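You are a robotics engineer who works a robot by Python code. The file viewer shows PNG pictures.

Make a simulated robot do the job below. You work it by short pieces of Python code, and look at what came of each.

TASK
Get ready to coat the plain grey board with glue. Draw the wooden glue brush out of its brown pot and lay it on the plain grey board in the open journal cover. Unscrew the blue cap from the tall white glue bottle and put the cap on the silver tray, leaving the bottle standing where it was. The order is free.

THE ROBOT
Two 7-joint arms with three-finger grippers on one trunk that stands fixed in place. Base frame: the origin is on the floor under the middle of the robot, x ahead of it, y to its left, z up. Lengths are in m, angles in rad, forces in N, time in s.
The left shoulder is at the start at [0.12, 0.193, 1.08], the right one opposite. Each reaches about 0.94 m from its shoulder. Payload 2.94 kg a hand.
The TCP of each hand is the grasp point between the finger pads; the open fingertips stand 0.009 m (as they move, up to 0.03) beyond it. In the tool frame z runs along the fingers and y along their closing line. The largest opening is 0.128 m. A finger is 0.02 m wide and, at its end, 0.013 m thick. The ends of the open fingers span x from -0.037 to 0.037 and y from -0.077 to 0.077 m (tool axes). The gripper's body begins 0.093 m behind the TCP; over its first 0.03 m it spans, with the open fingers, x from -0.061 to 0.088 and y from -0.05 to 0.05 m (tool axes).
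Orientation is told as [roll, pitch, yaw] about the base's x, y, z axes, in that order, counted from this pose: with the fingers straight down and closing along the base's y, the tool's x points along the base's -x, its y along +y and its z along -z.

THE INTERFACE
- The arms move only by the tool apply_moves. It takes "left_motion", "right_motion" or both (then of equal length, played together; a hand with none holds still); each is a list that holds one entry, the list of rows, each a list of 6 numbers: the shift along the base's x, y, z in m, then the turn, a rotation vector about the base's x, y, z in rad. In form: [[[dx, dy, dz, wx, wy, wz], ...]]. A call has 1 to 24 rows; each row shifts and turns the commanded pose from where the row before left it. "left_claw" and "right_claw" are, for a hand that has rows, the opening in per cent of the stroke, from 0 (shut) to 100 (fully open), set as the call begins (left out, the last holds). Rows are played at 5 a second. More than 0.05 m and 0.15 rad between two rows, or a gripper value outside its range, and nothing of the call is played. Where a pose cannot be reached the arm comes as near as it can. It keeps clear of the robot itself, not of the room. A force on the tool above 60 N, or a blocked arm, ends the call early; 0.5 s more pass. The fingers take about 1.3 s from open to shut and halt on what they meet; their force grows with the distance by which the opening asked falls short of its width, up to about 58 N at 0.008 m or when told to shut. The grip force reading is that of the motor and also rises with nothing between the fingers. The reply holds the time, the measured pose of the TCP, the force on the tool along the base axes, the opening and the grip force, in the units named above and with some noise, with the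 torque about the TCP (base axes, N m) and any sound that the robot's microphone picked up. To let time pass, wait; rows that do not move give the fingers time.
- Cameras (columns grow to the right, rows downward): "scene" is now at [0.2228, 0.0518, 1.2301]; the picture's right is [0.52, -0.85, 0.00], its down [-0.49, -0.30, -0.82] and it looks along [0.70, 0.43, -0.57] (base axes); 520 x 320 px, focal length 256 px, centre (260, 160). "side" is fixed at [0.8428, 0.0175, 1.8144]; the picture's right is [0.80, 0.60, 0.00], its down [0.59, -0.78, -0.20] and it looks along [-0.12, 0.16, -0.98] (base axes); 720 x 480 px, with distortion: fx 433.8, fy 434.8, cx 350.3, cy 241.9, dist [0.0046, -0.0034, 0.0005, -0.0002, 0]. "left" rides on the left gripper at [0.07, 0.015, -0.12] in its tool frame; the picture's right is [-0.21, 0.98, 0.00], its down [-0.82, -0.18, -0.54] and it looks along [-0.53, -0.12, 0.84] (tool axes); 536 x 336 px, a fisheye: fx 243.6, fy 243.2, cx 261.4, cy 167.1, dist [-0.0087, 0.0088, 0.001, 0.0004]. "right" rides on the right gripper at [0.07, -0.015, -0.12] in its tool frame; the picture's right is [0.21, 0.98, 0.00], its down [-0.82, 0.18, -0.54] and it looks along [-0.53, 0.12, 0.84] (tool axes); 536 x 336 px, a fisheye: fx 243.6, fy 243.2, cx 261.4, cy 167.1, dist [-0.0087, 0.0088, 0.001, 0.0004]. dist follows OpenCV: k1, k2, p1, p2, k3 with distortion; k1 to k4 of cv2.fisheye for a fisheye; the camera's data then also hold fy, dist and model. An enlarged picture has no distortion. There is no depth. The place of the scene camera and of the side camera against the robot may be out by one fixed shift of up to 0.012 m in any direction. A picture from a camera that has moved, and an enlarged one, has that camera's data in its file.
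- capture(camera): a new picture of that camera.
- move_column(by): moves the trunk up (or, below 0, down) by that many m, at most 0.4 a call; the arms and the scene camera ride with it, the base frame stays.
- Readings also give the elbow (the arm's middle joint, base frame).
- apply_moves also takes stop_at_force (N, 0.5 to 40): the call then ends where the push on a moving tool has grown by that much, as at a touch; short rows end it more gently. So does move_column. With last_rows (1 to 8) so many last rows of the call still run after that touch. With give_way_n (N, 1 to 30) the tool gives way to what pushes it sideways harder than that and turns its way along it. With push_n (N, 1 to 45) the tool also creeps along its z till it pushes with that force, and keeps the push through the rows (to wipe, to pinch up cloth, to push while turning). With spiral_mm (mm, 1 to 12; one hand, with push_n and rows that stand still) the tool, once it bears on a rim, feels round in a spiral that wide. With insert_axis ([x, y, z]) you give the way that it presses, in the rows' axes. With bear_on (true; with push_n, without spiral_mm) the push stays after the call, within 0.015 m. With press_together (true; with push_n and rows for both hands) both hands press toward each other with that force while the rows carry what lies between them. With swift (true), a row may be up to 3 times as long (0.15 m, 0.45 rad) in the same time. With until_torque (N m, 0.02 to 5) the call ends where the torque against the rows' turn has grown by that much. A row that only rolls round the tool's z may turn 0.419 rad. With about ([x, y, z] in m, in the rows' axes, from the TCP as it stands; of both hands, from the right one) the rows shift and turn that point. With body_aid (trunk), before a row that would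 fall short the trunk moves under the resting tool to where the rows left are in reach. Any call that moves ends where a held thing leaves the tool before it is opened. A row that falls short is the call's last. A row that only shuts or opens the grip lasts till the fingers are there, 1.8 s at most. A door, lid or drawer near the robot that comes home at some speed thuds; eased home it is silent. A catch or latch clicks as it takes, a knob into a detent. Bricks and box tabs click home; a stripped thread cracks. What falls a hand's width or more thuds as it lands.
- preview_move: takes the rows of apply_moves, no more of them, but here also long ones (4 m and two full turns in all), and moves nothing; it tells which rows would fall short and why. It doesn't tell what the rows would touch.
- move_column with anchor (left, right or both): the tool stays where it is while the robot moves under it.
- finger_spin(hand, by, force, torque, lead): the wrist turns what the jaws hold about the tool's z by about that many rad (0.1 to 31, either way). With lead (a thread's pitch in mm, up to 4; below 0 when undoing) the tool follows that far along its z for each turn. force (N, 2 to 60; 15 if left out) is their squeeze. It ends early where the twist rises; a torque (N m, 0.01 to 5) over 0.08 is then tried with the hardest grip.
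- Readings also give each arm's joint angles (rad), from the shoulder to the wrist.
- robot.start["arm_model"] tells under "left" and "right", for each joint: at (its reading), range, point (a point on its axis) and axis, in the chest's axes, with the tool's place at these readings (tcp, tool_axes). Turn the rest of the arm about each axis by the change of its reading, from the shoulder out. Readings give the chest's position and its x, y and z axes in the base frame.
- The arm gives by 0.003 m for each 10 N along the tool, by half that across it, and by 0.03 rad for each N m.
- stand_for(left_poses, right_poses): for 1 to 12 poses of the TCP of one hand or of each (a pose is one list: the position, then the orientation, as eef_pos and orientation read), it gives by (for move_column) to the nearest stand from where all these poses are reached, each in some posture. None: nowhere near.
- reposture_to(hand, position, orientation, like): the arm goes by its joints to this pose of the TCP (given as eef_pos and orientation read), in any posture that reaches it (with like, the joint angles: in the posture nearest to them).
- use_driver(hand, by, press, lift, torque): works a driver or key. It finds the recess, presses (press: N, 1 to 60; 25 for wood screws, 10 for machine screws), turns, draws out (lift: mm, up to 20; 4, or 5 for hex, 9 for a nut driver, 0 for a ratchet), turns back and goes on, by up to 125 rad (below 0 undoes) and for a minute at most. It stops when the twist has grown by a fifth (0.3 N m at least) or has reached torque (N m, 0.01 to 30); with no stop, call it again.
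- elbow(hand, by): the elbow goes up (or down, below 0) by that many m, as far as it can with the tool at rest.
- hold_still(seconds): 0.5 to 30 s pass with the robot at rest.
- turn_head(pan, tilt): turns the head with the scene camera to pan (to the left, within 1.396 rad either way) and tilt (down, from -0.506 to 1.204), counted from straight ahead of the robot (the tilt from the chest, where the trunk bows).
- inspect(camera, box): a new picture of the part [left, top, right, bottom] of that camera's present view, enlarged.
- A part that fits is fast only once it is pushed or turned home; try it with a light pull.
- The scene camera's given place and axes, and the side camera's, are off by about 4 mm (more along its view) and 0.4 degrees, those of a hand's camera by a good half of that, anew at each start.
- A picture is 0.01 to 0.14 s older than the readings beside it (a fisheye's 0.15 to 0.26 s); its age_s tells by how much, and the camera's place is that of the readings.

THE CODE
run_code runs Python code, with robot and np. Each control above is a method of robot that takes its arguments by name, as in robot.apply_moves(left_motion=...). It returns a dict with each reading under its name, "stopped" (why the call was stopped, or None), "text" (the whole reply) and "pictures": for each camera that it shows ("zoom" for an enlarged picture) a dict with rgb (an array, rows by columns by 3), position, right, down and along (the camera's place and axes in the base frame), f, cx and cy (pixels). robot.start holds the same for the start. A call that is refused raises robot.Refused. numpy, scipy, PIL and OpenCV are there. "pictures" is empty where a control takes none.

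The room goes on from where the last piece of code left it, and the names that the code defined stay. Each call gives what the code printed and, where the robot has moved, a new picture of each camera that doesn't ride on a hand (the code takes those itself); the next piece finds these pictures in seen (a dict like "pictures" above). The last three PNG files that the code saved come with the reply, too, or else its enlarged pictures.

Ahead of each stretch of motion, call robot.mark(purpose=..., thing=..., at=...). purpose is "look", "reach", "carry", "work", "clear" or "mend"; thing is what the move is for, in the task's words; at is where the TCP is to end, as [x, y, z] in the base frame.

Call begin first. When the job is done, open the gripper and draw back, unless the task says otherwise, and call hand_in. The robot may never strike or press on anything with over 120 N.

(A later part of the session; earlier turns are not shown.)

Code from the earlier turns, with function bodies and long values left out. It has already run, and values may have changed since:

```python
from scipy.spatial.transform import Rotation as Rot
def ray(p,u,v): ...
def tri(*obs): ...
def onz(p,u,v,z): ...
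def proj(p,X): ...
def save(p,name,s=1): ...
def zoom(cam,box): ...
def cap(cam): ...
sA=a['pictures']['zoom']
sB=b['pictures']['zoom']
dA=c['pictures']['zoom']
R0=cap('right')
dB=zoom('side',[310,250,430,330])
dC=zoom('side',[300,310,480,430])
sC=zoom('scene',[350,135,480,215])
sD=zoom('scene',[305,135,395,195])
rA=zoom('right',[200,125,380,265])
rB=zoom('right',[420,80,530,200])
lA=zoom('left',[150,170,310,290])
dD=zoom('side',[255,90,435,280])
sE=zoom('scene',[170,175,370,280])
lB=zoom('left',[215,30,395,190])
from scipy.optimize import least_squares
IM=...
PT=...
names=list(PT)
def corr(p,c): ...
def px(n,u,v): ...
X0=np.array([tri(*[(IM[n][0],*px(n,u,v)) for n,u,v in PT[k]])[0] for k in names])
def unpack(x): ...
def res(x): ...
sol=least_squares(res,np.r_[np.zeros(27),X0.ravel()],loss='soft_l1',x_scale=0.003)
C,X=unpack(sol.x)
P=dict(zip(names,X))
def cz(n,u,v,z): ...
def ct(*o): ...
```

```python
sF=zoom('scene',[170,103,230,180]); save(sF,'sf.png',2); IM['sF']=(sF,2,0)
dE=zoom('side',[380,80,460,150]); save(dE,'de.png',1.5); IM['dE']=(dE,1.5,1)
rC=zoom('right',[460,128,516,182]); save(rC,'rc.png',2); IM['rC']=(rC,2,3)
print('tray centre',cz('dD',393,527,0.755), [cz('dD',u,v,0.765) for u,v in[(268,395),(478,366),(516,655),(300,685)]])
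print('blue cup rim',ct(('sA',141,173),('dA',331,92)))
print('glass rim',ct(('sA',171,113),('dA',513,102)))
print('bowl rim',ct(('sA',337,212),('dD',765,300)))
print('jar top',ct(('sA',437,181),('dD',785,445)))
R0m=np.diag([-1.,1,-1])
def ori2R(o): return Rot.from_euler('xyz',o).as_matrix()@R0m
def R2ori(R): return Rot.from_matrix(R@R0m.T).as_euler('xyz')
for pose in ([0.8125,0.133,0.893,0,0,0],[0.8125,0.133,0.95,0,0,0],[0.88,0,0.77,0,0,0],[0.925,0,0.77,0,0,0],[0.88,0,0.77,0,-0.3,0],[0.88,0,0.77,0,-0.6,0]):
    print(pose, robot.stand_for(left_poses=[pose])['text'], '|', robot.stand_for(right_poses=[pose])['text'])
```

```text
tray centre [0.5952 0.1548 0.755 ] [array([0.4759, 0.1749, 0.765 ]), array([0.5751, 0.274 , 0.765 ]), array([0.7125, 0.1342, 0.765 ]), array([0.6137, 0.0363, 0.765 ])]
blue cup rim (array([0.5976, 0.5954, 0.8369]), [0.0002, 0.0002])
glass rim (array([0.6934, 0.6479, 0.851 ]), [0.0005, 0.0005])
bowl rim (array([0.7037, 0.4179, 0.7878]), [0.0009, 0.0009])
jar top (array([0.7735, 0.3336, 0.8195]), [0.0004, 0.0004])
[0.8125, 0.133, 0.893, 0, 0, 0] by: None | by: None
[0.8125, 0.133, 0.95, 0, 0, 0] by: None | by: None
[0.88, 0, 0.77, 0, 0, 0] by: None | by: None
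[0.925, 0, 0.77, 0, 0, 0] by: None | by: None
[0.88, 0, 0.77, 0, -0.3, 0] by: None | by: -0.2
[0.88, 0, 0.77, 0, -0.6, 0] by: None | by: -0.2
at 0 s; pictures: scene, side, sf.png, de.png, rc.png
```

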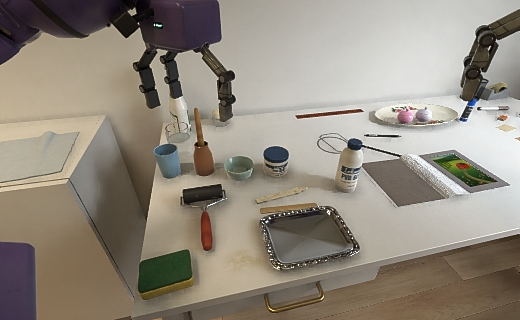

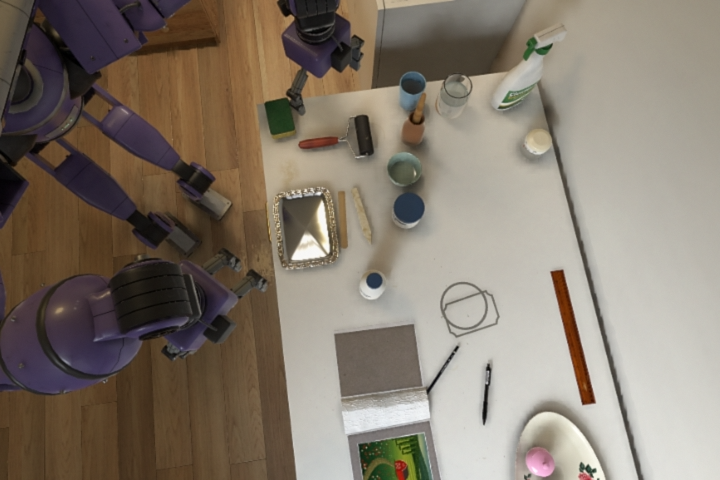

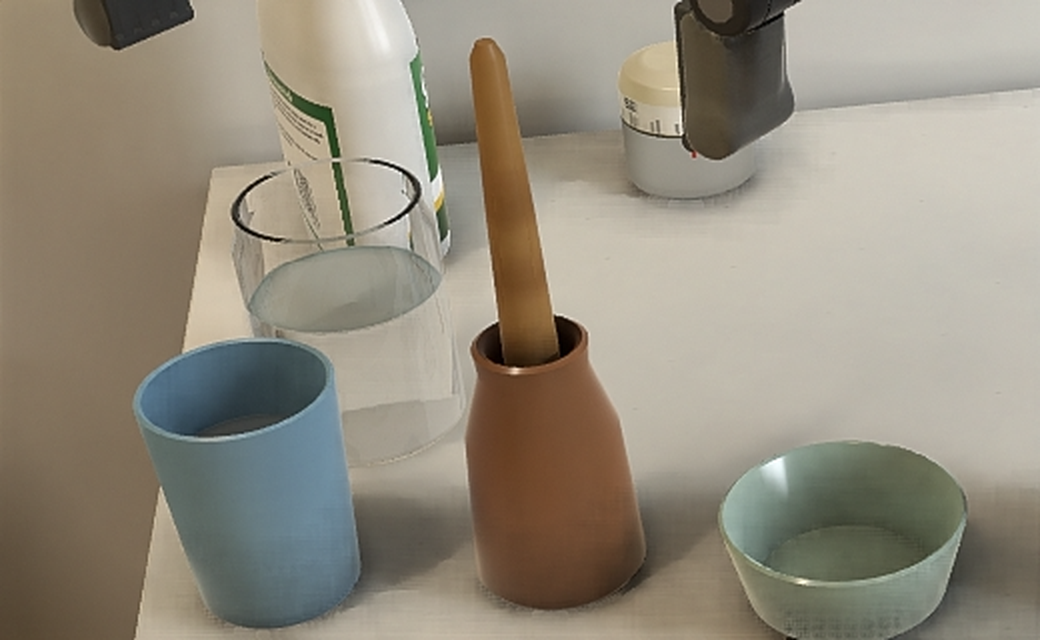

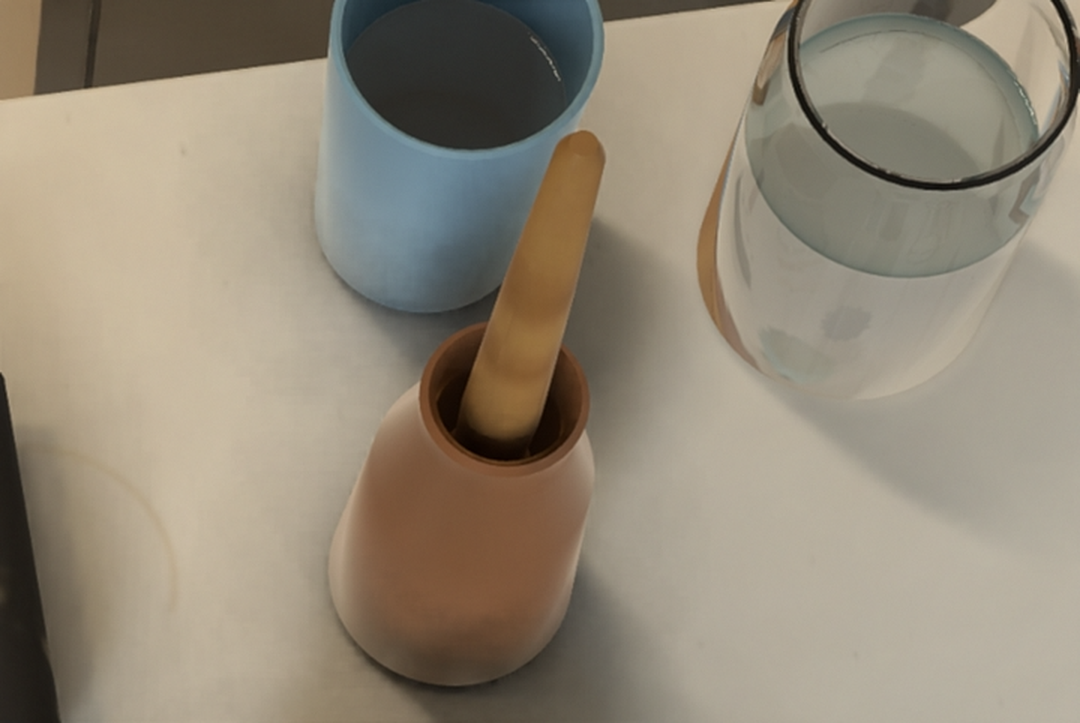

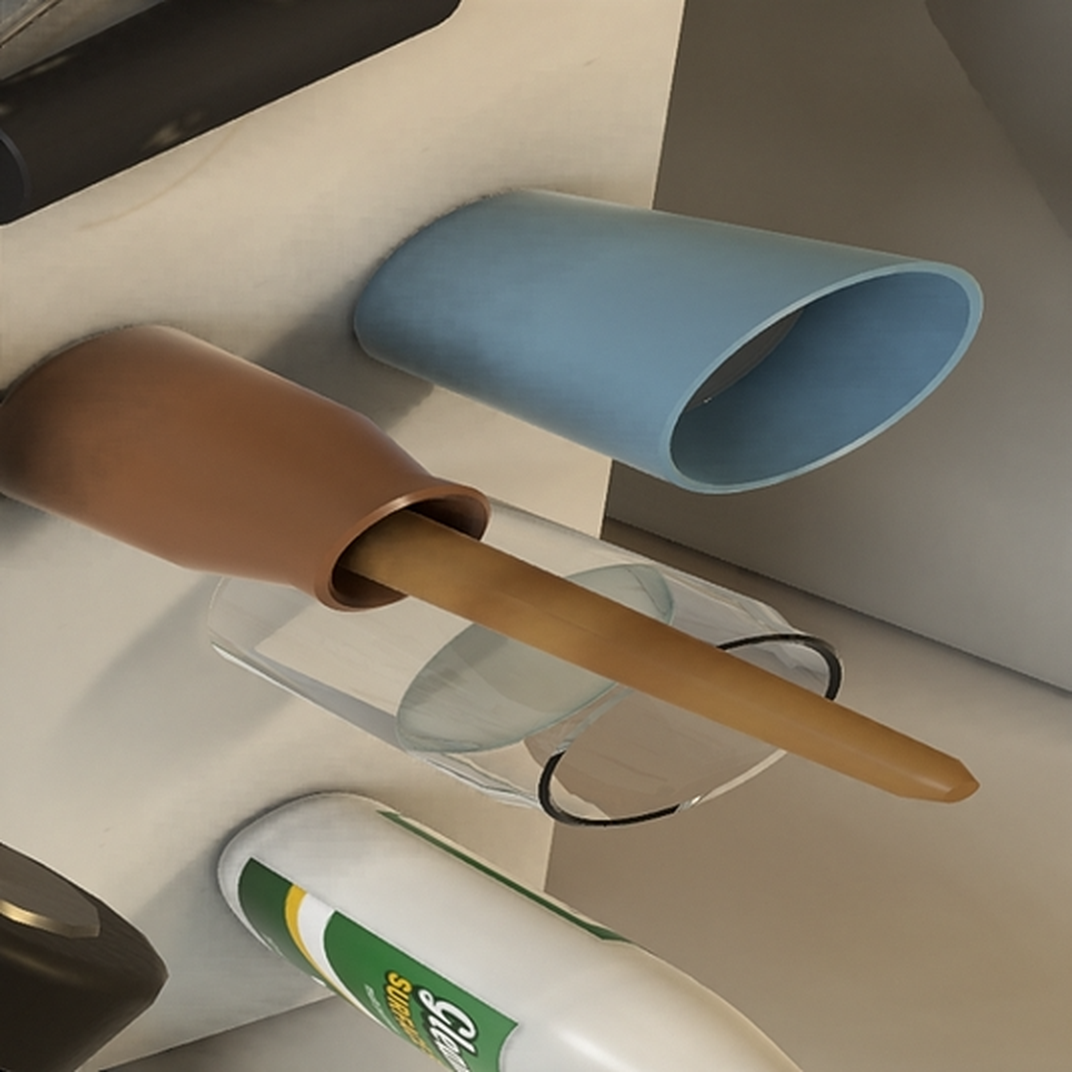

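```python
AM=robot.start['arm_model']
def fk(hand,q,chest,full=False):
    m=AM[hand];R=np.eye(3);t=np.zeros(3);pts=[];axs=[]
    for i in range(7):
        p=np.array(m['point'][i]);a=np.array(m['axis'][i]);a=a/np.linalg.norm(a)
        pts.append(R@p+t);axs.append(R@a)
        th=q[i]-m['at'][i];K=np.array([[0,-a[2],a[1]],[a[2],0,-a[0]],[-a[1],a[0],0]])
        Ri=np.eye(3)+np.sin(th)*K+(1-np.cos(th))*K@K
        t=R@(p-Ri@p)+t;R=R@Ri
    cp,cR=chest
    pos=cR@(R@np.array(m['tcp'])+t)+cp;Rt=cR@R@np.array(m['tool_axes']).T
    if full: return pos,Rt,np.array(pts)@cR.T+cp,np.array(axs)@cR.T
    return pos,Rt
st=robot.start
def chest_of(r): return (np.array(r['chest position']),np.array(r['chest axes']).T)
ch0=chest_of(st)
for h in('left','right'):
    p,R,pts,ax=fk(h,st[h+'_joint angles'],ch0,True);print(p,st[h+'_eef_pos']);print(R);print(pts)
import time
t=time.time()
for h in ('left','right'):
  for x in (0.7,0.74,0.78,0.80,0.8125):
    print(h,x,[robot.stand_for(**{h+'_poses':[[x,0.133,0.893,0,0,yaw]]})['text'][4:] for yaw in (-3,-2.25,-1.5,-0.75,0,0.75,1.5,2.25)])
print(time.time()-t)
```

```text
[0.5078 0.363  1.052 ] [0.5083, 0.362, 1.0529]
[[-1.      0.0005 -0.0021]
 [ 0.0005  1.      0.0005]
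 [ 0.0021  0.0005 -1.    ]]
[[0.0905 0.126  1.0764]
 [0.1189 0.1932 1.0795]
 [0.1519 0.2964 1.093 ]
 [0.2546 0.527  1.1397]
 [0.3466 0.492  1.193 ]
 [0.5083 0.3629 1.29  ]
 [0.5081 0.3629 1.235 ]]
[ 0.6482 -0.0815  1.114 ] [0.6485, -0.0813, 1.1152]
[[-1.      0.0021  0.0009]
 [ 0.0021  1.     -0.0015]
 [-0.0009 -0.0015 -1.    ]]
[[ 0.0905 -0.1252  1.0764]
 [ 0.1232 -0.1873  1.0965]
 [ 0.2183 -0.2325  1.1253]
 [ 0.4498 -0.3107  1.204 ]
 [ 0.5294 -0.2506  1.2547]
 [ 0.648  -0.0811  1.352 ]
 [ 0.648  -0.0812  1.297 ]]
left 0.7 ['0.1', '0.1', '0.1', '0.1', '0.1', '0.1', '0.1', '0.1']
left 0.74 ['None', 'None', '0.1', '0.1', '0.1', '0.1', '0.1', 'None']
left 0.78 ['None', 'None', 'None', 'None', 'None', 'None', 'None', 'None']
left 0.8 ['None', 'None', 'None', 'None', 'None', 'None', 'None', 'None']
left 0.8125 ['None', 'None', 'None', 'None', 'None', 'None', 'None', 'None']
right 0.7 ['-0.1', '-0.1', '-0.1', '-0.1', '-0.1', '-0.1', '-0.1', '-0.1']
right 0.74 ['None', 'None', 'None', 'None', 'None', 'None', 'None', 'None']
right 0.78 ['None', 'None', 'None', 'None', 'None', 'None', 'None', 'None']
right 0.8 ['None', 'None', 'None', 'None', 'None', 'None', 'None', 'None']
right 0.8125 ['None', 'None', 'None', 'None', 'None', 'None', 'None', 'None']
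11.315438985824585
at 0 s; pictures: scene, side
```

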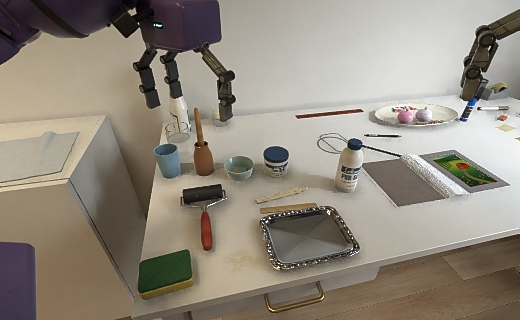

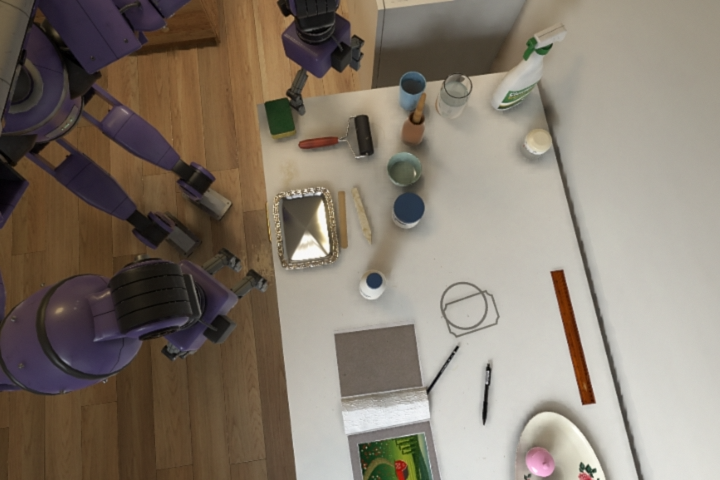

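```python
def cur(r,h): return np.array(r[h+'_eef_pos']),ori2R(r[h+'_orientation'])
def row(p0,R0_,p1,R1): return list(np.r_[np.array(p1)-p0,Rot.from_matrix(R1@R0_.T).as_rotvec()])
pl,Rl=cur(st,'left');pr,Rr=cur(st,'right')
for x in (0.7,0.76,0.79,0.8125):
    r=robot.preview_move(left_motion=[[row(pl,Rl,[x,0.133,0.893],ori2R([0,0,0]))]]);print(x,r['text'],'\n')
print(r.keys())
r=robot.preview_move(right_motion=[[row(pr,Rr,[0.8125,0.133,0.893],ori2R([0,0,0]))]]);print(r['text'])
print(robot.stand_for(left_poses=[[0.5,0.3,0.9,0,0,0]]))
```

```text
0.7 left hand would fall short: row 1 (row 1: the arm would meet the robot's body; short by 0.278 m and 0.0 rad; the last pose is in reach with the trunk moved by 0.05 m; with body_aid the robot looks for a place from which the rows are in reach) 

0.76 left hand would fall short: row 1 (row 1: the arm would meet the robot's body; short by 0.333 m and 0.0 rad; the last pose is in reach with the trunk moved by 0.1 m; with body_aid the robot looks for a place from which the rows are in reach) 

0.79 left hand would fall short: row 1 (row 1: the arm would meet the robot's body; short by 0.358 m and 0.0 rad; no clear posture reaches the last pose from here; it does with the tool turned by [0.0, -0.524, 0.0] rad about the base axes; with body_aid the robot looks for a place from which the rows are in reach) 

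0.8125 left hand would fall short: row 1 (row 1: the arm would meet the robot's body; short by 0.376 m and 0.0 rad; no clear posture reaches the last pose from here; with body_aid the robot looks for a place from which the rows are in reach) 

dict_keys(['stopped', 'text', 'left hand would fall short', 'pictures'])
right hand would fall short: row 1 (row 1: the arm is stretched; short by 0.088 m and 0.0 rad; no clear posture reaches the last pose from here; it does with the tool turned by [0.367, -0.367, 0.0] rad about the base axes; with body_aid the robot looks for a place from which the rows are in reach)
{'stopped': None, 'text': 'by: 0.0', 'by': 0.0, 'pictures': {}}
at 0 s; pictures: scene, side
```

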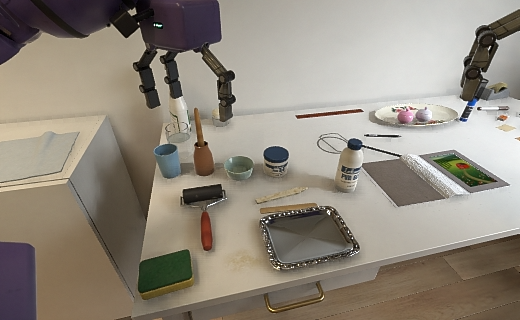

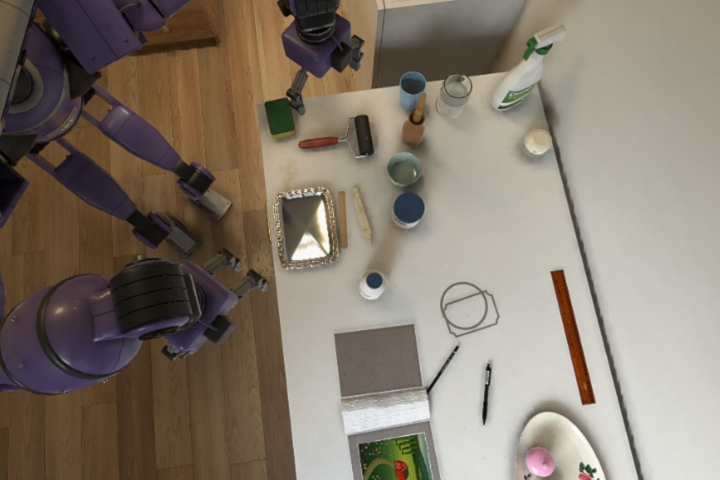

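```python
def mkR(z,x):
    z=np.array(z,float);z/=np.linalg.norm(z);x=np.array(x,float);x=x-z*(x@z);x/=np.linalg.norm(x)
    return np.stack([x,np.cross(z,x),z],1)
def side(az,dip,camup=True):
    a,d=np.radians(az),np.radians(dip)
    z=[np.cos(a)*np.cos(d),np.sin(a)*np.cos(d),-np.sin(d)]
    x=np.array([np.cos(a)*np.sin(d),np.sin(a)*np.sin(d),np.cos(d)])
    return mkR(z,x if camup else -x)
def pose(p,R): return [float(v) for v in np.r_[p,R2ori(R)]]
def ik(h,p,R,chest,q0,it=150,wnull=0.0,qref=None):
    rg=np.array(AM[h]['range']);q=np.clip(np.array(q0,float),rg[:,0],rg[:,1])
    for _ in range(it):
        pp,RR,pts,ax=fk(h,q,chest,True)
        e=np.r_[np.array(p)-pp,0.3*Rot.from_matrix(R@RR.T).as_rotvec()]
        if np.linalg.norm(e)<2e-4: break
        J=np.r_[np.cross(ax,pp-pts).T,0.3*ax.T];free=np.ones(7)
        for k in range(3):
            Jf=J*free;dq=Jf.T@np.linalg.solve(Jf@Jf.T+2e-4*np.eye(6),e)
            bad=((q<=rg[:,0]+1e-6)&(dq<0))|((q>=rg[:,1]-1e-6)&(dq>0))
            if not bad.any(): break
            free[bad]=0
        n=np.abs(dq).max()
        if n>0.3:dq*=0.3/n
        q=np.clip(q+dq,rg[:,0],rg[:,1])
    return q,np.linalg.norm(e)
rng=np.random.default_rng(0)
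def iks(h,p,R,chest,n=12):
    rg=np.array(AM[h]['range']);out=[]
    for i in range(n):
        q,e=ik(h,p,R,chest,st[h+'_joint angles'] if i==0 else rng.uniform(rg[:,0],rg[:,1]),80);out.append((e,q))
    return sorted(out,key=lambda a:a[0])
for x in (0.7,0.76,0.79,0.8125):
    for e,q in iks('left',[x,0.133,0.893],ori2R([0,0,0]),ch0)[:3]: print(x,round(e,4),q,fk('left',q,ch0,True)[2][3])
B=np.array([0.8125,0.1333,0])
for az in (30,50,70):
  for cu in (True,False):
    pr_=pose(B+[0,0,0.81],side(az,20,cu))
    print(az,cu,robot.stand_for(right_poses=[pr_])['by'],[robot.stand_for(right_poses=[pr_],left_poses=[[x,0.133,0.893,0,0,0]])['by'] for x in (0.7,0.78,0.8125)])
```

```text
0.7 0.0 [ 2.4784 -0.223   1.9694  1.3753 -1.6854 -1.5444 -0.6195] [ 0.4084 -0.0368  1.1363]
0.7 0.0 [ 1.8469  0.924  -0.8518  1.3693  1.3705 -1.843   0.8004] [0.4514 0.3451 1.0466]
0.7 0.0 [ 2.3239 -0.2614  1.7016  1.3779 -1.5137 -1.7017 -0.6242] [ 0.4112 -0.0365  1.089 ]
0.76 0.0 [ 2.4117 -0.0612  1.953   1.0292  1.4429  1.556   2.6956] [0.4434 0.016  1.1321]
0.76 0.0 [ 1.9482  0.8    -0.8964  1.025   1.3052 -1.8019  0.6044] [0.4721 0.2951 1.062 ]
0.76 0.0 [ 2.3155  0.8884 -1.7374  1.0313  1.9279 -1.4286  0.5876] [0.4655 0.2938 1.1678]
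0.79 0.0 [ 2.0159  0.7123 -0.9211  0.7893  1.2705 -1.7662  0.4774] [0.4818 0.2587 1.0748]
0.79 0.0 [2.4966 0.1368 2.3704 0.7875 1.0415 1.4054 2.8717] [0.4608 0.0699 1.1709]
0.79 0.0001 [ 1.995   0.6957 -0.8474  0.7888  1.2044 -1.7931  0.468 ] [0.482  0.2558 1.0678]
0.8125 0.0 [2.2285 0.1519 1.5504 0.5276 1.8078 1.6927 2.9556] [0.4781 0.101  1.0975]
0.8125 0.0 [2.2965 0.1606 1.8315 0.5271 1.5384 1.6156 2.9477] [0.477  0.0989 1.1151]
0.8125 0.0 [ 2.0905  0.6114 -0.944   0.5237  1.2415 -1.7207  0.3397] [0.4879 0.2163 1.0908]
30 True -0.1 [0.1, None, None]
30 False -0.1 [0.1, None, None]
50 True -0.1 [0.1, None, None]
50 False -0.1 [0.1, None, None]
70 True -0.2 [None, None, None]
70 False -0.2 [None, None, None]
at 0 s; pictures: scene, side
```

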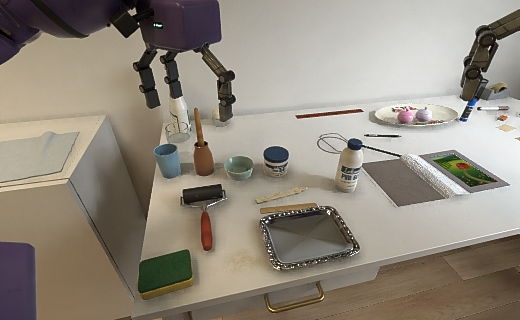

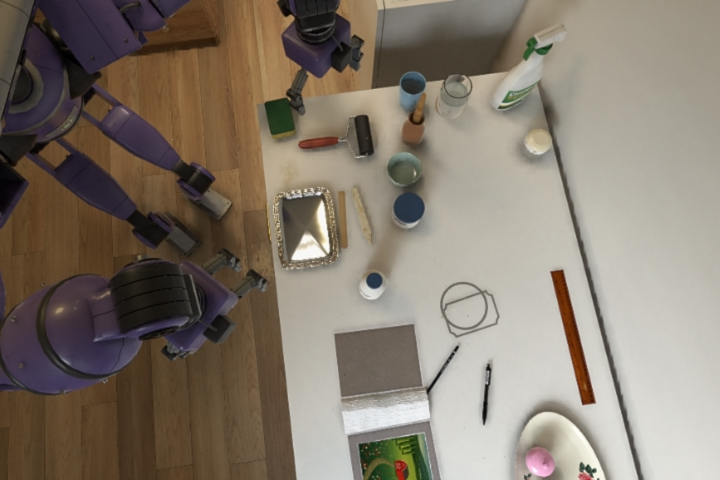

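```python
def rows_lin(p0,R0_,p1,R1,n): 
    r=np.array(row(np.array(p0),R0_,p1,R1))/n; return [list(r)]*n
Rd=ori2R([0,0,0])
for tgt in ([0.7,0.133,0.893],[0.7,0.362,0.893],[0.78,0.362,0.893],[0.508,0.133,0.893],[0.508,0.362,0.85],[0.6,0.25,0.893],[0.76,0.25,0.893]):
    r=robot.preview_move(left_motion=[rows_lin(pl,Rl,tgt,Rd,12)]);print(tgt,r['text'],'\n')
print('--- with right away')
for tgt in ([0.7,0.133,0.893],[0.76,0.133,0.893],[0.8125,0.133,0.893]):
    r=robot.preview_move(left_motion=[[[0]*6]*6+rows_lin(pl,Rl,tgt,Rd,12)],right_motion=[rows_lin(pr,Rr,[0.5,-0.45,0.95],Rd,6)+[[0]*6]*12]);print(tgt,r['text'],'\n')
```

```text
[0.7, 0.133, 0.893] left hand would fall short: row 3, 4, 5, 6, 7, 8, 9, 10, 11, 12 (row 3: the arm would meet the robot's body; short by 0.024 m and 0.0 rad; the last pose is in reach with the trunk moved by 0.05 m; with body_aid the robot looks for a place from which the rows are in reach) 

[0.7, 0.362, 0.893] every row is in reach 

[0.78, 0.362, 0.893] left hand would fall short: row 6, 7, 8, 9, 10, 11, 12 (row 6: the arm would meet the robot's body; short by 0.023 m and 0.0 rad; no clear posture reaches the last pose from here; it does with the tool turned by [0.0, -0.262, 0.0] rad about the base axes; with body_aid the robot looks for a place from which the rows are in reach) 

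[0.508, 0.133, 0.893] every row is in reach 

[0.508, 0.362, 0.85] every row is in reach 

[0.6, 0.25, 0.893] every row is in reach 

[0.76, 0.25, 0.893] left hand would fall short: row 3, 4, 5, 6, 7, 8, 9, 10, 11, 12 (row 3: the arm would meet the robot's body; short by 0.013 m and 0.0 rad; the last pose is in reach with the trunk moved by 0.1 m; with body_aid the robot looks for a place from which the rows are in reach) 

--- with right away
[0.7, 0.133, 0.893] left hand would fall short: row 9, 10, 11, 12, 13, 14, 15, 16, 17, 18 (row 9: the arm would meet the robot's body; short by 0.03 m and 0.0 rad; the last pose is in reach with the trunk moved by 0.05 m; with body_aid the robot looks for a place from which the rows are in reach) 

[0.76, 0.133, 0.893] left hand would fall short: row 8, 9, 10, 11, 12, 13, 14, 15, 16, 17, 18 (row 8: the arm would meet the robot's body; short by 0.02 m and 0.0 rad; the last pose is in reach with the trunk moved by 0.1 m; with body_aid the robot looks for a place from which the rows are in reach) 

[0.8125, 0.133, 0.893] left hand would fall short: row 8, 9, 10, 11, 12, 13, 14, 15, 16, 17, 18 (row 8: the arm would meet the robot's body; short by 0.032 m and 0.0 rad; no clear posture reaches the last pose from here; with body_aid the robot looks for a place from which the rows are in reach)
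at 0 s; pictures: scene, side
```

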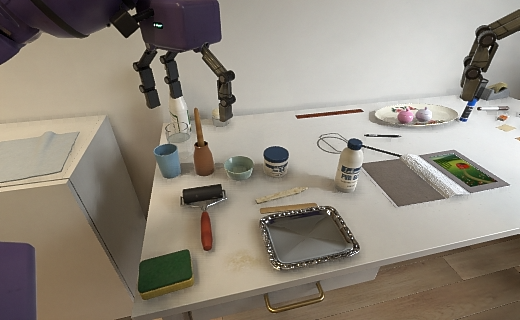

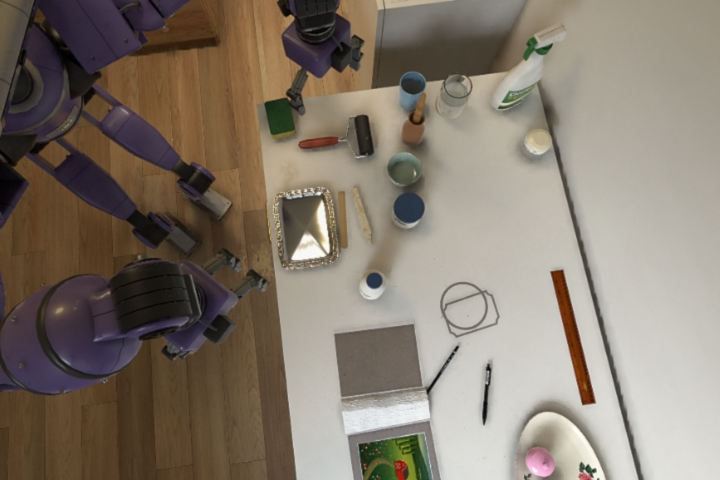

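```python
m=np.array([0.508,-0.362,1.053])
for tgt in ([0.7,-0.133,0.893],[0.78,-0.362,0.893],[0.76,-0.25,0.893],[0.8125,-0.133,0.893],[0.8125,-0.133,0.95],[0.83,-0.133,0.893],[0.87,-0.133,0.893]):
    r=robot.preview_move(right_motion=[rows_lin(pr,Rr,m,Rd,6)+rows_lin(m,Rd,tgt,Rd,12)]);print(tgt,r['text'],robot.stand_for(right_poses=[tgt+[0,0,0]])['by'],'\n')
```

```text
[0.7, -0.133, 0.893] every row is in reach -0.1 

[0.78, -0.362, 0.893] right hand would fall short: row 18 (row 18: joint 7 at its end (1 is at the shoulder); short by 0.004 m and 0.0 rad; another posture of the arm reaches the last pose; with body_aid the robot looks for a place from which the rows are in reach) None 

[0.76, -0.25, 0.893] every row is in reach -0.1 

[0.8125, -0.133, 0.893] every row is in reach None 

[0.8125, -0.133, 0.95] every row is in reach None 

[0.83, -0.133, 0.893] right hand would fall short: row 18 (row 18: joint 7 at its end (1 is at the shoulder); short by 0.007 m and 0.0 rad; the last pose is in reach with the trunk moved by -0.05 m; with body_aid the robot looks for a place from which the rows are in reach) None 

[0.87, -0.133, 0.893] right hand would fall short: row 17, 18 (row 17: joint 7 at its end (1 is at the shoulder); short by 0.02 m and 0.0 rad; no clear posture reaches the last pose from here; it does with the tool turned by [0.0, -0.524, 0.0] rad about the base axes; with body_aid the robot looks for a place from which the rows are in reach) None
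at 0 s; pictures: scene, side
```

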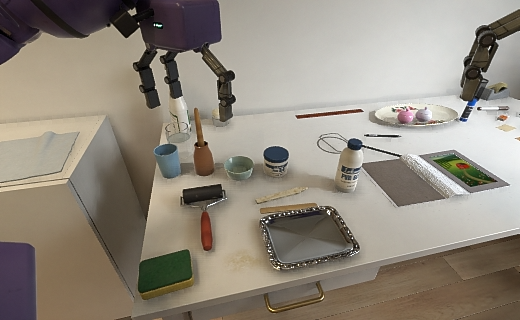

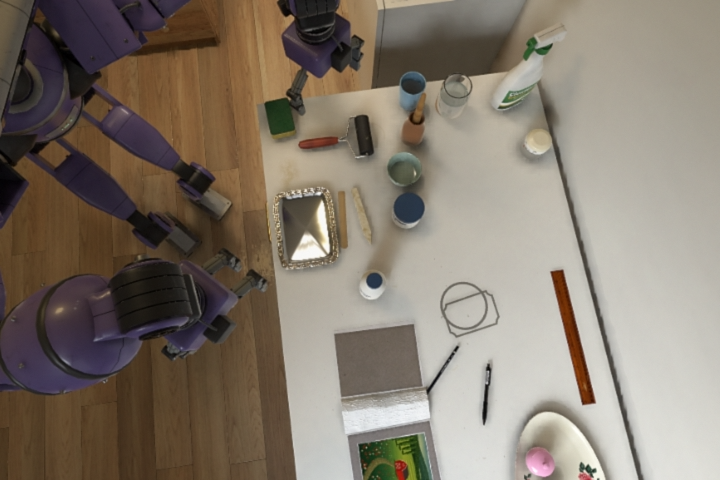

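```python
robot.mark(purpose='look',thing='tall white glue bottle and plain grey board',at=[float(v) for v in pl])
r=robot.turn_head(pan=0.05,tilt=0.607);print(r['text']);last=r
pl,Rl=cur(r,'left');pr,Rr=cur(r,'right')
for tgt in ([0.7,0.133,0.893],[0.78,0.362,0.893],[0.8125,0.133,0.893]):
    r=robot.preview_move(left_motion=[[[0]*6]*6+rows_lin(pl,Rl,tgt,Rd,12)],right_motion=[rows_lin(pr,Rr,[0.5,-0.35,0.95],Rd,6)+[[0]*6]*12]);print(tgt,r['text'],'\n')
```

```text
time_s: 1.3
left_eef_pos: [0.5083, 0.362, 1.0529]
left_orientation: [0.0, 0.002, 0.0]
left_contact_force: [0.3, 0.0, 0.4]
left_wrist_torque: [0.05, 0.03, -0.01]
left_gripper_width: 0.1282
left_grip_force: 0.1
left_joint angles: [1.482, 1.693, -0.325, 1.841, 1.848, -2.011, 0.674]
left_elbow: [0.2551, 0.5265, 1.1392]
right_eef_pos: [0.6485, -0.0813, 1.1152]
right_orientation: [0.001, 0.0, 0.001]
right_contact_force: [-0.3, -0.8, -0.7]
right_wrist_torque: [0.03, 0.01, 0.02]
right_gripper_width: 0.1281
right_grip_force: 0.1
right_joint angles: [2.356, 0.953, -1.07, 1.311, -1.395, 2.011, -2.18]
right_elbow: [0.4522, -0.3084, 1.2054]
trunk travel left (down, up): [-0.29, 0.257]
chest position: [0.0741, 0.0004, 1.0879]
chest axes: [[0.8188, 0.0, -0.5741], [0.0, 1.0, 0.0], [0.5741, 0.0, 0.8188]]
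head pan, tilt: [0.051, 0.607]
[0.7, 0.133, 0.893] left hand would fall short: row 9, 10, 11, 12, 13, 14, 15, 16, 17, 18 (row 9: the arm would meet the robot's body; short by 0.03 m and 0.0 rad; the last pose is in reach with the trunk moved by 0.05 m; with body_aid the robot looks for a place from which the rows are in reach) 

[0.78, 0.362, 0.893] left hand would fall short: row 11, 12, 13, 14, 15, 16, 17, 18 (row 11: the arm would meet the robot's body; short by 0.027 m and 0.0 rad; no clear posture reaches the last pose from here; it does with the tool turned by [0.0, -0.262, 0.0] rad about the base axes; with body_aid the robot looks for a place from which the rows are in reach) 

[0.8125, 0.133, 0.893] left hand would fall short: row 8, 9, 10, 11, 12, 13, 14, 15, 16, 17, 18 (row 8: the arm would meet the robot's body; short by 0.032 m and 0.0 rad; no clear posture reaches the last pose from here; with body_aid the robot looks for a place from which the rows are in reach)
at 1 s; pictures: scene, side
```

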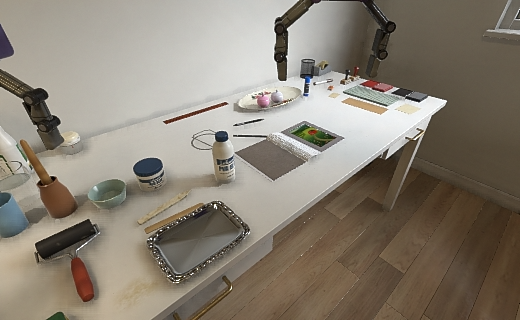

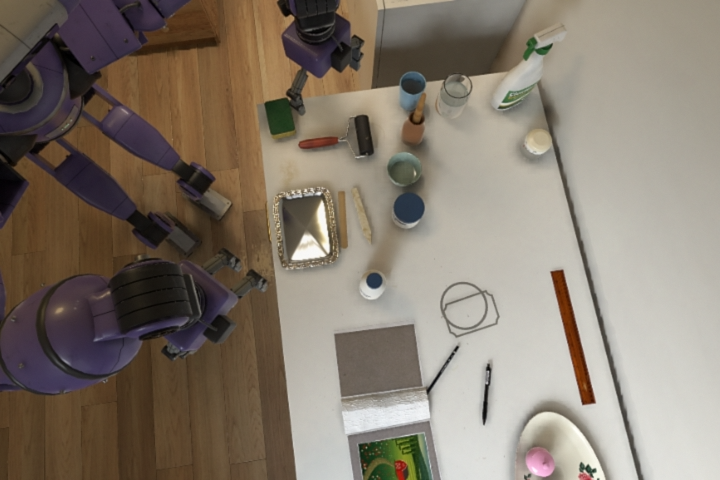

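```python
import re
def short(t):
    t=re.sub(r'row (\d+)(, \d+)* \(row','(row',t); return t.replace('; with body_aid the robot looks for a place from which the rows are in reach','').replace(' hand would fall short','')
def pv(h,wps,other=None,start=None):
    p,R=cur(last,h) if start is None else start;rows=[]
    for (p1,R1,n) in wps:
        rows+=rows_lin(p,R,p1,R1,n);p,R=np.array(p1),R1
    kw={h+'_motion':[rows]}
    if other is not None:
        o='left' if h=='right' else 'right';po,Ro=cur(last,o)
        kw={h+'_motion':[[[0]*6]+rows],o+'_motion':[[row(po,Ro,*other)]+[[0]*6]*len(rows)]}
    return short(robot.preview_move(**kw)['text'])
away=([0.5,-0.4,1.05],Rd)
for tgt in ([0.508,0.362,1.25],[0.708,0.362,1.053],[0.508,0.162,1.053],[0.508,0.562,1.053],[0.65,0.2,1.2]):
    print(tgt,pv('left',[(tgt,Rd,20)],away))
for yaw in (-1.5,1.5,2.3):
    print(yaw,pv('left',[(pl,ori2R([0,0,yaw]),1),([0.8125,0.133,0.893],ori2R([0,0,yaw]),20)],away))
for z in (0.8,0.85,0.893):
    print('low',z,pv('left',[([0.5,0.133,z],Rd,3),([0.9,0.133,z],Rd,20)],away))
for z in (0.9,1.0,1.1,1.2,1.3):
    print('horiz',z,pv('left',[([0.6,0.2,z],side(0,0,False),3),([1.1,0.2,z],side(0,0,False),20)],away))
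for z in (0.9,1.0,1.1,1.2,1.3):
    print('R horiz',z,pv('right',[([0.7,-0.2,z],side(0,0,False),4),([1.1,-0.2,z],side(0,0,False),20)]))
```

```text
[0.508, 0.362, 1.25] left: (row 3: the arm would meet the robot's body; short by 0.006 m and 0.0 rad; another posture of the arm reaches the last pose)
[0.708, 0.362, 1.053] left: (row 4: the arm would meet the robot's body; short by 0.01 m and 0.0 rad; the last pose is in reach with the trunk moved by 0.15 m)
[0.508, 0.162, 1.053] left: (row 5: the arm would meet the robot's body; short by 0.009 m and 0.0 rad; another posture of the arm reaches the last pose)
[0.508, 0.562, 1.053] every row is in reach
[0.65, 0.2, 1.2] left: (row 3: the arm would meet the robot's body; short by 0.014 m and 0.0 rad; the last pose is in reach with the trunk moved by 0.25 m)
-1.5 left: (row 4: the arm would meet the robot's body; short by 0.005 m and 0.0 rad; no clear posture reaches the last pose from here; it does with the tool turned by [0.035, -0.524, 0.0] rad about the base axes)
1.5 left: (row 4: the arm would meet the robot's body; short by 0.005 m and 0.0 rad; no clear posture reaches the last pose from here; it does with the tool turned by [-0.035, -0.524, 0.0] rad about the base axes)
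2.3 left: (row 4: the arm would meet the robot's body; short by 0.007 m and 0.0 rad; no clear posture reaches the last pose from here)
low 0.8 left: (row 14: the arm would meet the robot's body; short by 0.02 m and 0.0 rad; no clear posture reaches the last pose from here)
low 0.85 left: (row 13: the arm would meet the robot's body; short by 0.019 m and 0.0 rad; no clear posture reaches the last pose from here)
low 0.893 left: (row 9: the arm would meet the robot's body; short by 0.009 m and 0.0 rad; no clear posture reaches the last pose from here)
horiz 0.9 left: (row 12: joint 1, 2 at its end (1 is at the shoulder); short by 0.02 m and 0.0 rad; no clear posture reaches the last pose from here)
horiz 1.0 left: (row 3: joint 4 at its end (1 is at the shoulder); short by 0.005 m and 0.052 rad; no clear posture reaches the last pose from here)
horiz 1.1 left: (row 16: joint 2 at its end (1 is at the shoulder); short by 0.019 m and 0.0 rad; no clear posture reaches the last pose from here)
horiz 1.2 left: (row 4: joint 4 at its end (1 is at the shoulder); short by 0.009 m and 0.07 rad; no clear posture reaches the last pose from here)
horiz 1.3 left: (row 3: the arm would meet the robot's body; short by 0.025 m and 0.122 rad; no clear posture reaches the last pose from here)
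R horiz 0.9 right: (row 4: joint 5 at its end (1 is at the shoulder); short by 0.061 m and 0.384 rad; the last pose is in reach with the trunk moved by -0.15 m)
R horiz 1.0 right: (row 4: joint 5 at its end (1 is at the shoulder); short by 0.029 m and 0.279 rad; the last pose is in reach with the trunk moved by -0.15 m)
R horiz 1.1 right: (row 4: joint 5 at its end (1 is at the shoulder); short by 0.011 m and 0.14 rad; no clear posture reaches the last pose from here)
R horiz 1.2 right: (row 22: the arm is stretched; short by 0.005 m and 0.0 rad; no clear posture reaches the last pose from here)
R horiz 1.3 right: (row 21: the arm is stretched; short by 0.006 m and 0.0 rad; no clear posture reaches the last pose from here)
at 1 s; pictures: scene, side
```

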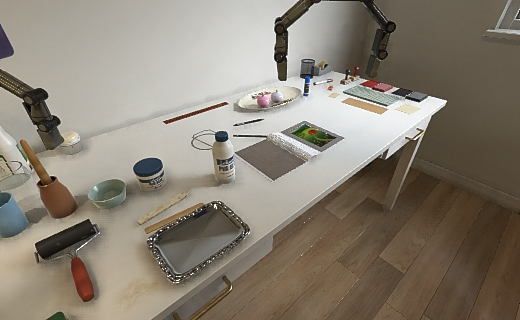

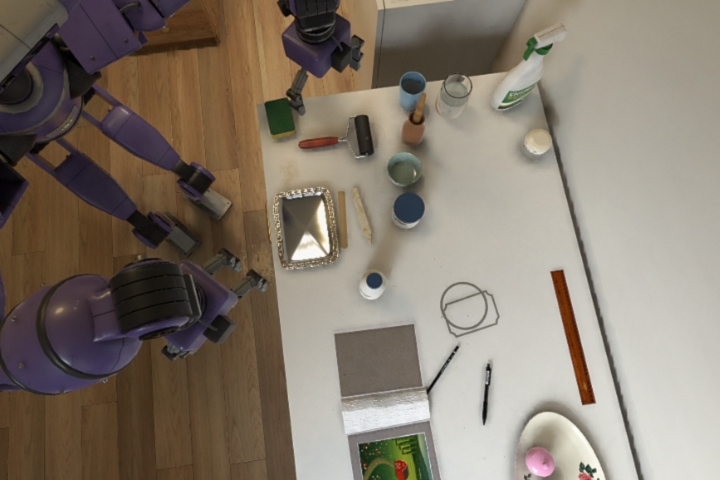

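```python
def ik_fix(h,p,R,chest,q0,j,val):
    idx=[i for i in range(7) if i!=j]
    def f(x):
        q=np.insert(x,j,val);pp,RR=fk(h,q,chest);return np.r_[pp-p,0.3*Rot.from_matrix(R@RR.T).as_rotvec()]
    s=least_squares(f,np.array(q0)[idx]);return np.insert(s.x,j,val),np.linalg.norm(s.fun)
ql=np.array(st['left_joint angles']);qr=np.array(st['right_joint angles'])
for p in ([0.508,0.362,1.067],[0.528,0.362,1.053],[0.508,0.331,1.053],[0.68,0.133,0.8],[0.66,0.133,0.85],[0.59,0.133,0.893],[0.625,0.362,0.984],[0.7,0.362,0.893],[0.508,0.562,1.053],[0.6,0.25,0.893]):
    q,e=ik_fix('left',np.array(p),Rd,ch0,ql,5,-1.99);print(p,q,round(e,4),fk('left',q,ch0,True)[2][3])
print()
for j3 in (-0.4,-0.8,-1.2,-1.6,-2,-2.4):
    q,e=ik_fix('left',np.array([0.8125,0.133,0.893]),Rd,ch0,[2.09,0.61,-0.944,0.52,1.24,-1.72,0.34],2,j3);print(q,e)
```

```text
[0.508, 0.362, 1.067] [ 1.661   1.7339 -0.5108  1.8271  1.8866 -1.99    0.6622] 0.0 [0.2508 0.5248 1.1593]
[0.528, 0.362, 1.053] [ 1.6501  1.6775 -0.5165  1.7865  1.8275 -1.99    0.6457] 0.0 [0.2672 0.5205 1.147 ]
[0.508, 0.331, 1.053] [ 1.6452  1.6686 -0.4819  1.8899  1.8769 -1.99    0.7675] 0.0 [0.2691 0.5199 1.1456]
[0.68, 0.133, 0.8] [ 1.4995  0.7004 -0.4413  1.4503  0.9421 -1.99    0.6983] 0.0 [0.4229 0.3157 0.918 ]
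[0.66, 0.133, 0.85] [ 1.5877  0.8316 -0.5554  1.5548  1.1569 -1.99    0.8381] 0.0 [0.4299 0.3457 0.9627]
[0.59, 0.133, 0.893] [ 1.6175  0.9958 -0.6173  1.8345  1.3987 -1.99    1.0764] 0.0 [0.4161 0.3904 0.9991]
[0.625, 0.362, 0.984] [ 1.6341  1.3988 -0.5354  1.5227  1.5246 -1.99    0.5062] 0.0 [0.3409 0.4837 1.0865]
[0.7, 0.362, 0.893] [ 1.549   1.0855 -0.3561  1.2384  1.1156 -1.99    0.2899] 0.0 [0.3925 0.4244 1.0068]
[0.508, 0.562, 1.053] [ 0.8164  1.8096  0.2125  1.3568  1.6794 -1.99    0.0333] 0.0 [0.2016 0.5411 1.1511]
[0.6, 0.25, 0.893] [ 1.4398  1.1683 -0.4255  1.7873  1.3885 -1.99    0.807 ] 0.0 [0.3639 0.452  0.9994]

[ 2.0106  0.5063 -0.4     0.5172  0.7041 -1.8392  0.2558] 6.067244867813129e-09
[ 2.0642  0.5881 -0.8     0.5213  1.1038 -1.7558  0.324 ] 5.691838353598893e-10
[ 2.145   0.6413 -1.2     0.5253  1.4796 -1.6548  0.3539] 2.200521078890662e-13
[ 2.2404  0.658  -1.6     0.527   1.8431 -1.5507  0.3448] 1.4721530774064602e-12
[ 2.3347  0.6358 -2.      0.5253  2.2106 -1.4569  0.2984] 2.431999281346887e-13
[ 2.4124  0.5779 -2.4     0.5214  2.5959 -1.3862  0.219 ] 8.418217957185376e-09
at 1 s; pictures: none, as the robot has not moved
```

```python
z1=zoom('side',[0,0,400,270]);save(z1,'z1.png',1.5)
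z2=zoom('side',[0,200,300,420]);save(z2,'z2.png',1.5)
```

```text
at 1 s; pictures: z1.png, z2.png
```

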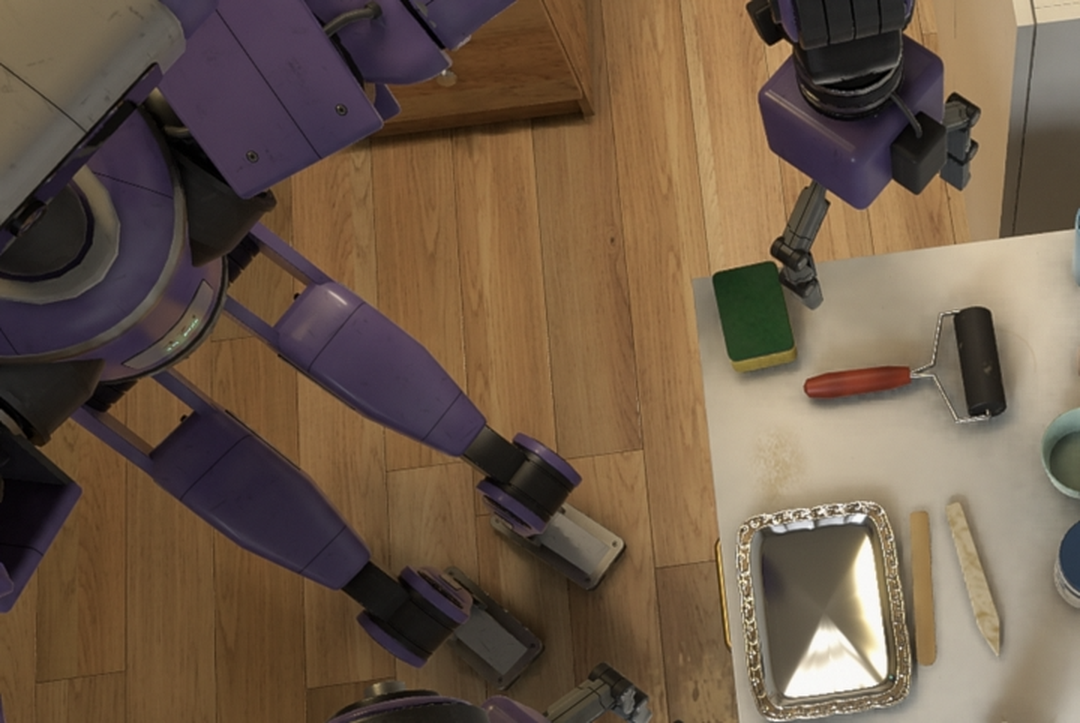

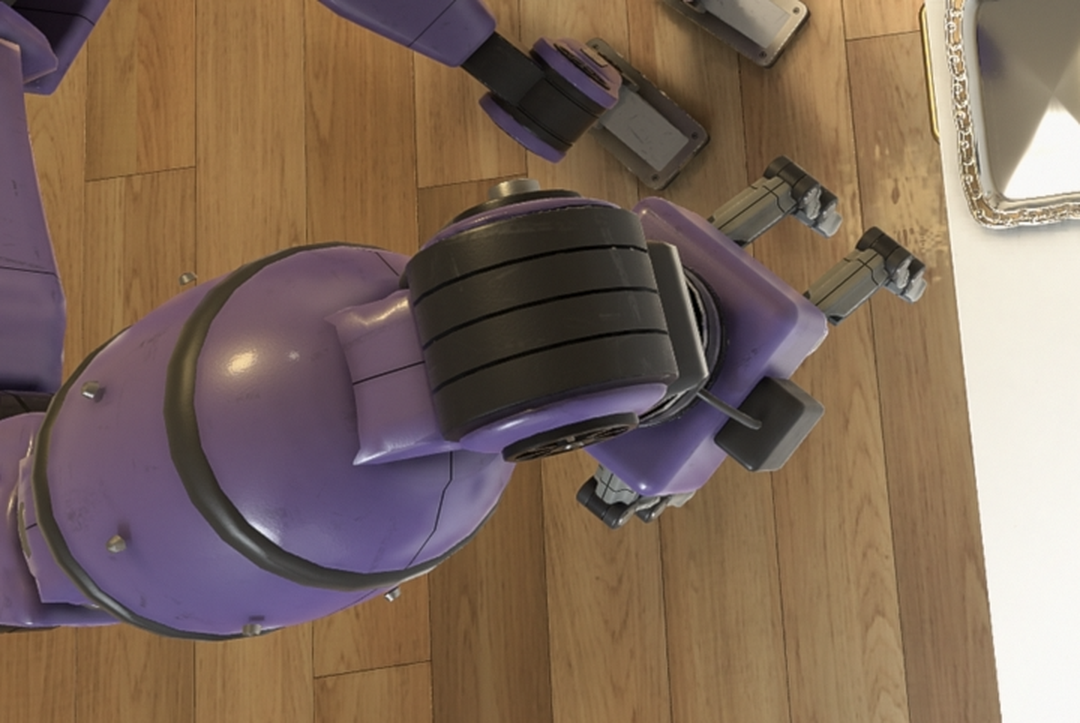

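```python
for tgt in ([0.6485,-0.0813,0.515],[0.6,-0.3,0.515],[0.4,-0.5,0.515],[0.4,-0.2,0.515],[0.2,-0.7,0.6]):
    print(tgt,pv('right',[(tgt,Rd,20)]))
for az,dip in ((20,20),(30,20),(45,20),(30,40),(45,40)):
  for cu in (True,False):
    print(az,dip,cu,pv('right',[(B+[0,0,0.81],side(az,dip,cu),20)]))
# stand_for map
for h,s in (('left',1),('right',-1)):
    print(h,[(z,robot.stand_for(**{h+'_poses':[pose([0.95,0.25*s,z],side(0,0,True))]})['by']) for z in np.arange(0.8,1.45,0.05).round(2).tolist()])
```

```text
[0.6485, -0.0813, 0.515] every row is in reach
[0.6, -0.3, 0.515] every row is in reach
[0.4, -0.5, 0.515] every row is in reach
[0.4, -0.2, 0.515] every row is in reach
[0.2, -0.7, 0.6] right: (row 15: joint 7 at its end (1 is at the shoulder); short by 0.017 m and 0.0 rad; another posture of the arm reaches the last pose)
20 20 True right: (row 18: joint 5 at its end (1 is at the shoulder); short by 0.004 m and 0.017 rad; another posture of the arm reaches the last pose)
20 20 False right: (row 19: joint 5 at its end (1 is at the shoulder); short by 0.017 m and 0.052 rad; another posture of the arm reaches the last pose)
30 20 True right: (row 20: joint 5 at its end (1 is at the shoulder); short by 0.013 m and 0.087 rad; another posture of the arm reaches the last pose)
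30 20 False right: (row 19: joint 5 at its end (1 is at the shoulder); short by 0.013 m and 0.035 rad; another posture of the arm reaches the last pose)
45 20 True every row is in reach
45 20 False every row is in reach
30 40 True every row is in reach
30 40 False every row is in reach
45 40 True every row is in reach
45 40 False every row is in reach
code17:8: UserWarning: Gimbal lock detected. Setting third angle to zero since it is not possible to uniquely determine all angles.
  print(h,[(z,robot.stand_for(**{h+'_poses':[pose([0.95,0.25*s,z],side(0,0,True))]})['by']) for z in np.arange(0.8,1.45,0.05).round(2).tolist()])
left [(0.8, -0.2), (0.85, -0.2), (0.9, -0.2), (0.95, -0.1), (1.0, -0.1), (1.05, 0.0), (1.1, 0.0), (1.15, 0.1), (1.2, 0.1), (1.25, 0.1), (1.3, 0.2), (1.35, 0.2), (1.4, 0.2)]
right [(0.8, -0.2), (0.85, -0.2), (0.9, -0.2), (0.95, -0.1), (1.0, -0.1), (1.05, -0.2), (1.1, -0.1), (1.15, -0.1), (1.2, 0.0), (1.25, 0.0), (1.3, 0.1), (1.35, 0.1), (1.4, 0.1)]
at 1 s; pictures: scene, side
```

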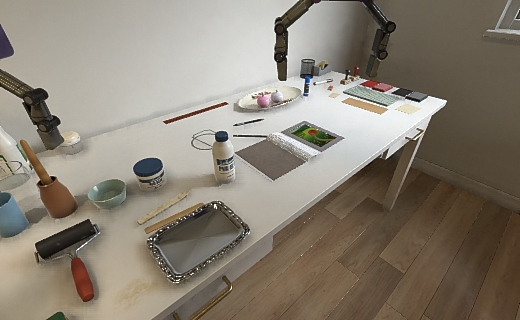

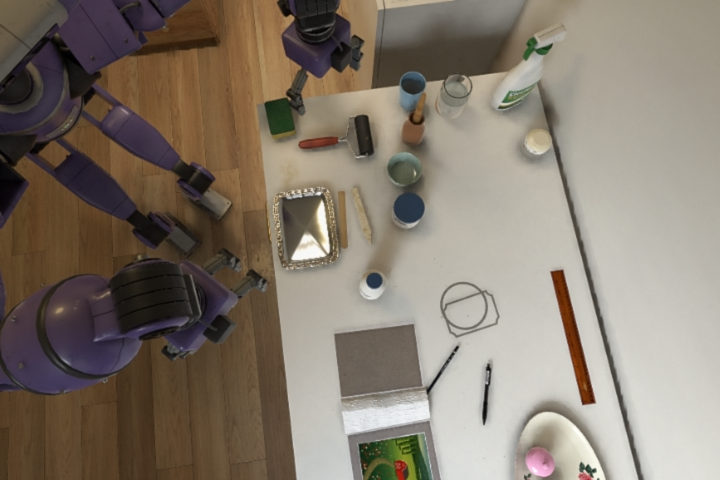

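```python
import warnings;warnings.filterwarnings('ignore')
R30=side(0,30,False)
for p1,p2 in (([0.75,0.45,0.95],[0.75,0.45,1.55]),([0.85,0.3,0.9],[0.85,0.3,1.5]),([0.8,0.15,0.9],[0.8,0.15,1.5]),([0.6,0.7,0.9],[0.6,0.7,1.5]),([0.8,0.2,0.85],[1.1,0.2,0.85]),([0.8,0.2,0.75],[1.1,0.2,0.75]),([0.8,0.2,0.65],[1.1,0.2,0.65])):
    print(p1,p2,pv('left',[(p1,R30,3),(p2,R30,20)],away))
# round the outside
for mid in ([0.3,0.75,1.15],[0.4,0.75,1.05],[0.2,0.7,1.25]):
    print(mid,pv('left',[(mid,Rd,6),([0.6,0.3,1.2],Rd,10),([0.8125,0.133,0.893],Rd,7)],away))
```

```text
[0.75, 0.45, 0.95] [0.75, 0.45, 1.55] left: (row 13: the arm would meet the robot's body; short by 0.009 m and 0.0 rad; no clear posture reaches the last pose from here)
[0.85, 0.3, 0.9] [0.85, 0.3, 1.5] left: (row 10: the arm would meet the robot's body; short by 0.009 m and 0.0 rad; no clear posture reaches the last pose from here)
[0.8, 0.15, 0.9] [0.8, 0.15, 1.5] left: (row 9: the arm would meet the robot's body; short by 0.009 m and 0.0 rad; no clear posture reaches the last pose from here)
[0.6, 0.7, 0.9] [0.6, 0.7, 1.5] left: (row 4: the arm would meet the robot's body; short by 0.086 m and 0.244 rad; the last pose is in reach with the trunk moved by 0.2 m)
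[0.8, 0.2, 0.85] [1.1, 0.2, 0.85] left: (row 15: the arm would meet the robot's body; short by 0.007 m and 0.0 rad; no clear posture reaches the last pose from here)
[0.8, 0.2, 0.75] [1.1, 0.2, 0.75] left: (row 16: the arm would meet the robot's body; short by 0.013 m and 0.0 rad; no clear posture reaches the last pose from here)
[0.8, 0.2, 0.65] [1.1, 0.2, 0.65] left: (row 15: the arm would meet the robot's body; short by 0.012 m and 0.0 rad; no clear posture reaches the last pose from here)
[0.3, 0.75, 1.15] left: (row 19: joint 2 at its end (1 is at the shoulder); short by 0.023 m and 0.0 rad; no clear posture reaches the last pose from here)
[0.4, 0.75, 1.05] left: (row 19: joint 2 at its end (1 is at the shoulder); short by 0.023 m and 0.0 rad; no clear posture reaches the last pose from here)
[0.2, 0.7, 1.25] left: (row 7: joint 2, 6 at its end (1 is at the shoulder); short by 0.08 m and 0.0 rad; no clear posture reaches the last pose from here)
at 1 s; pictures: scene, side
```

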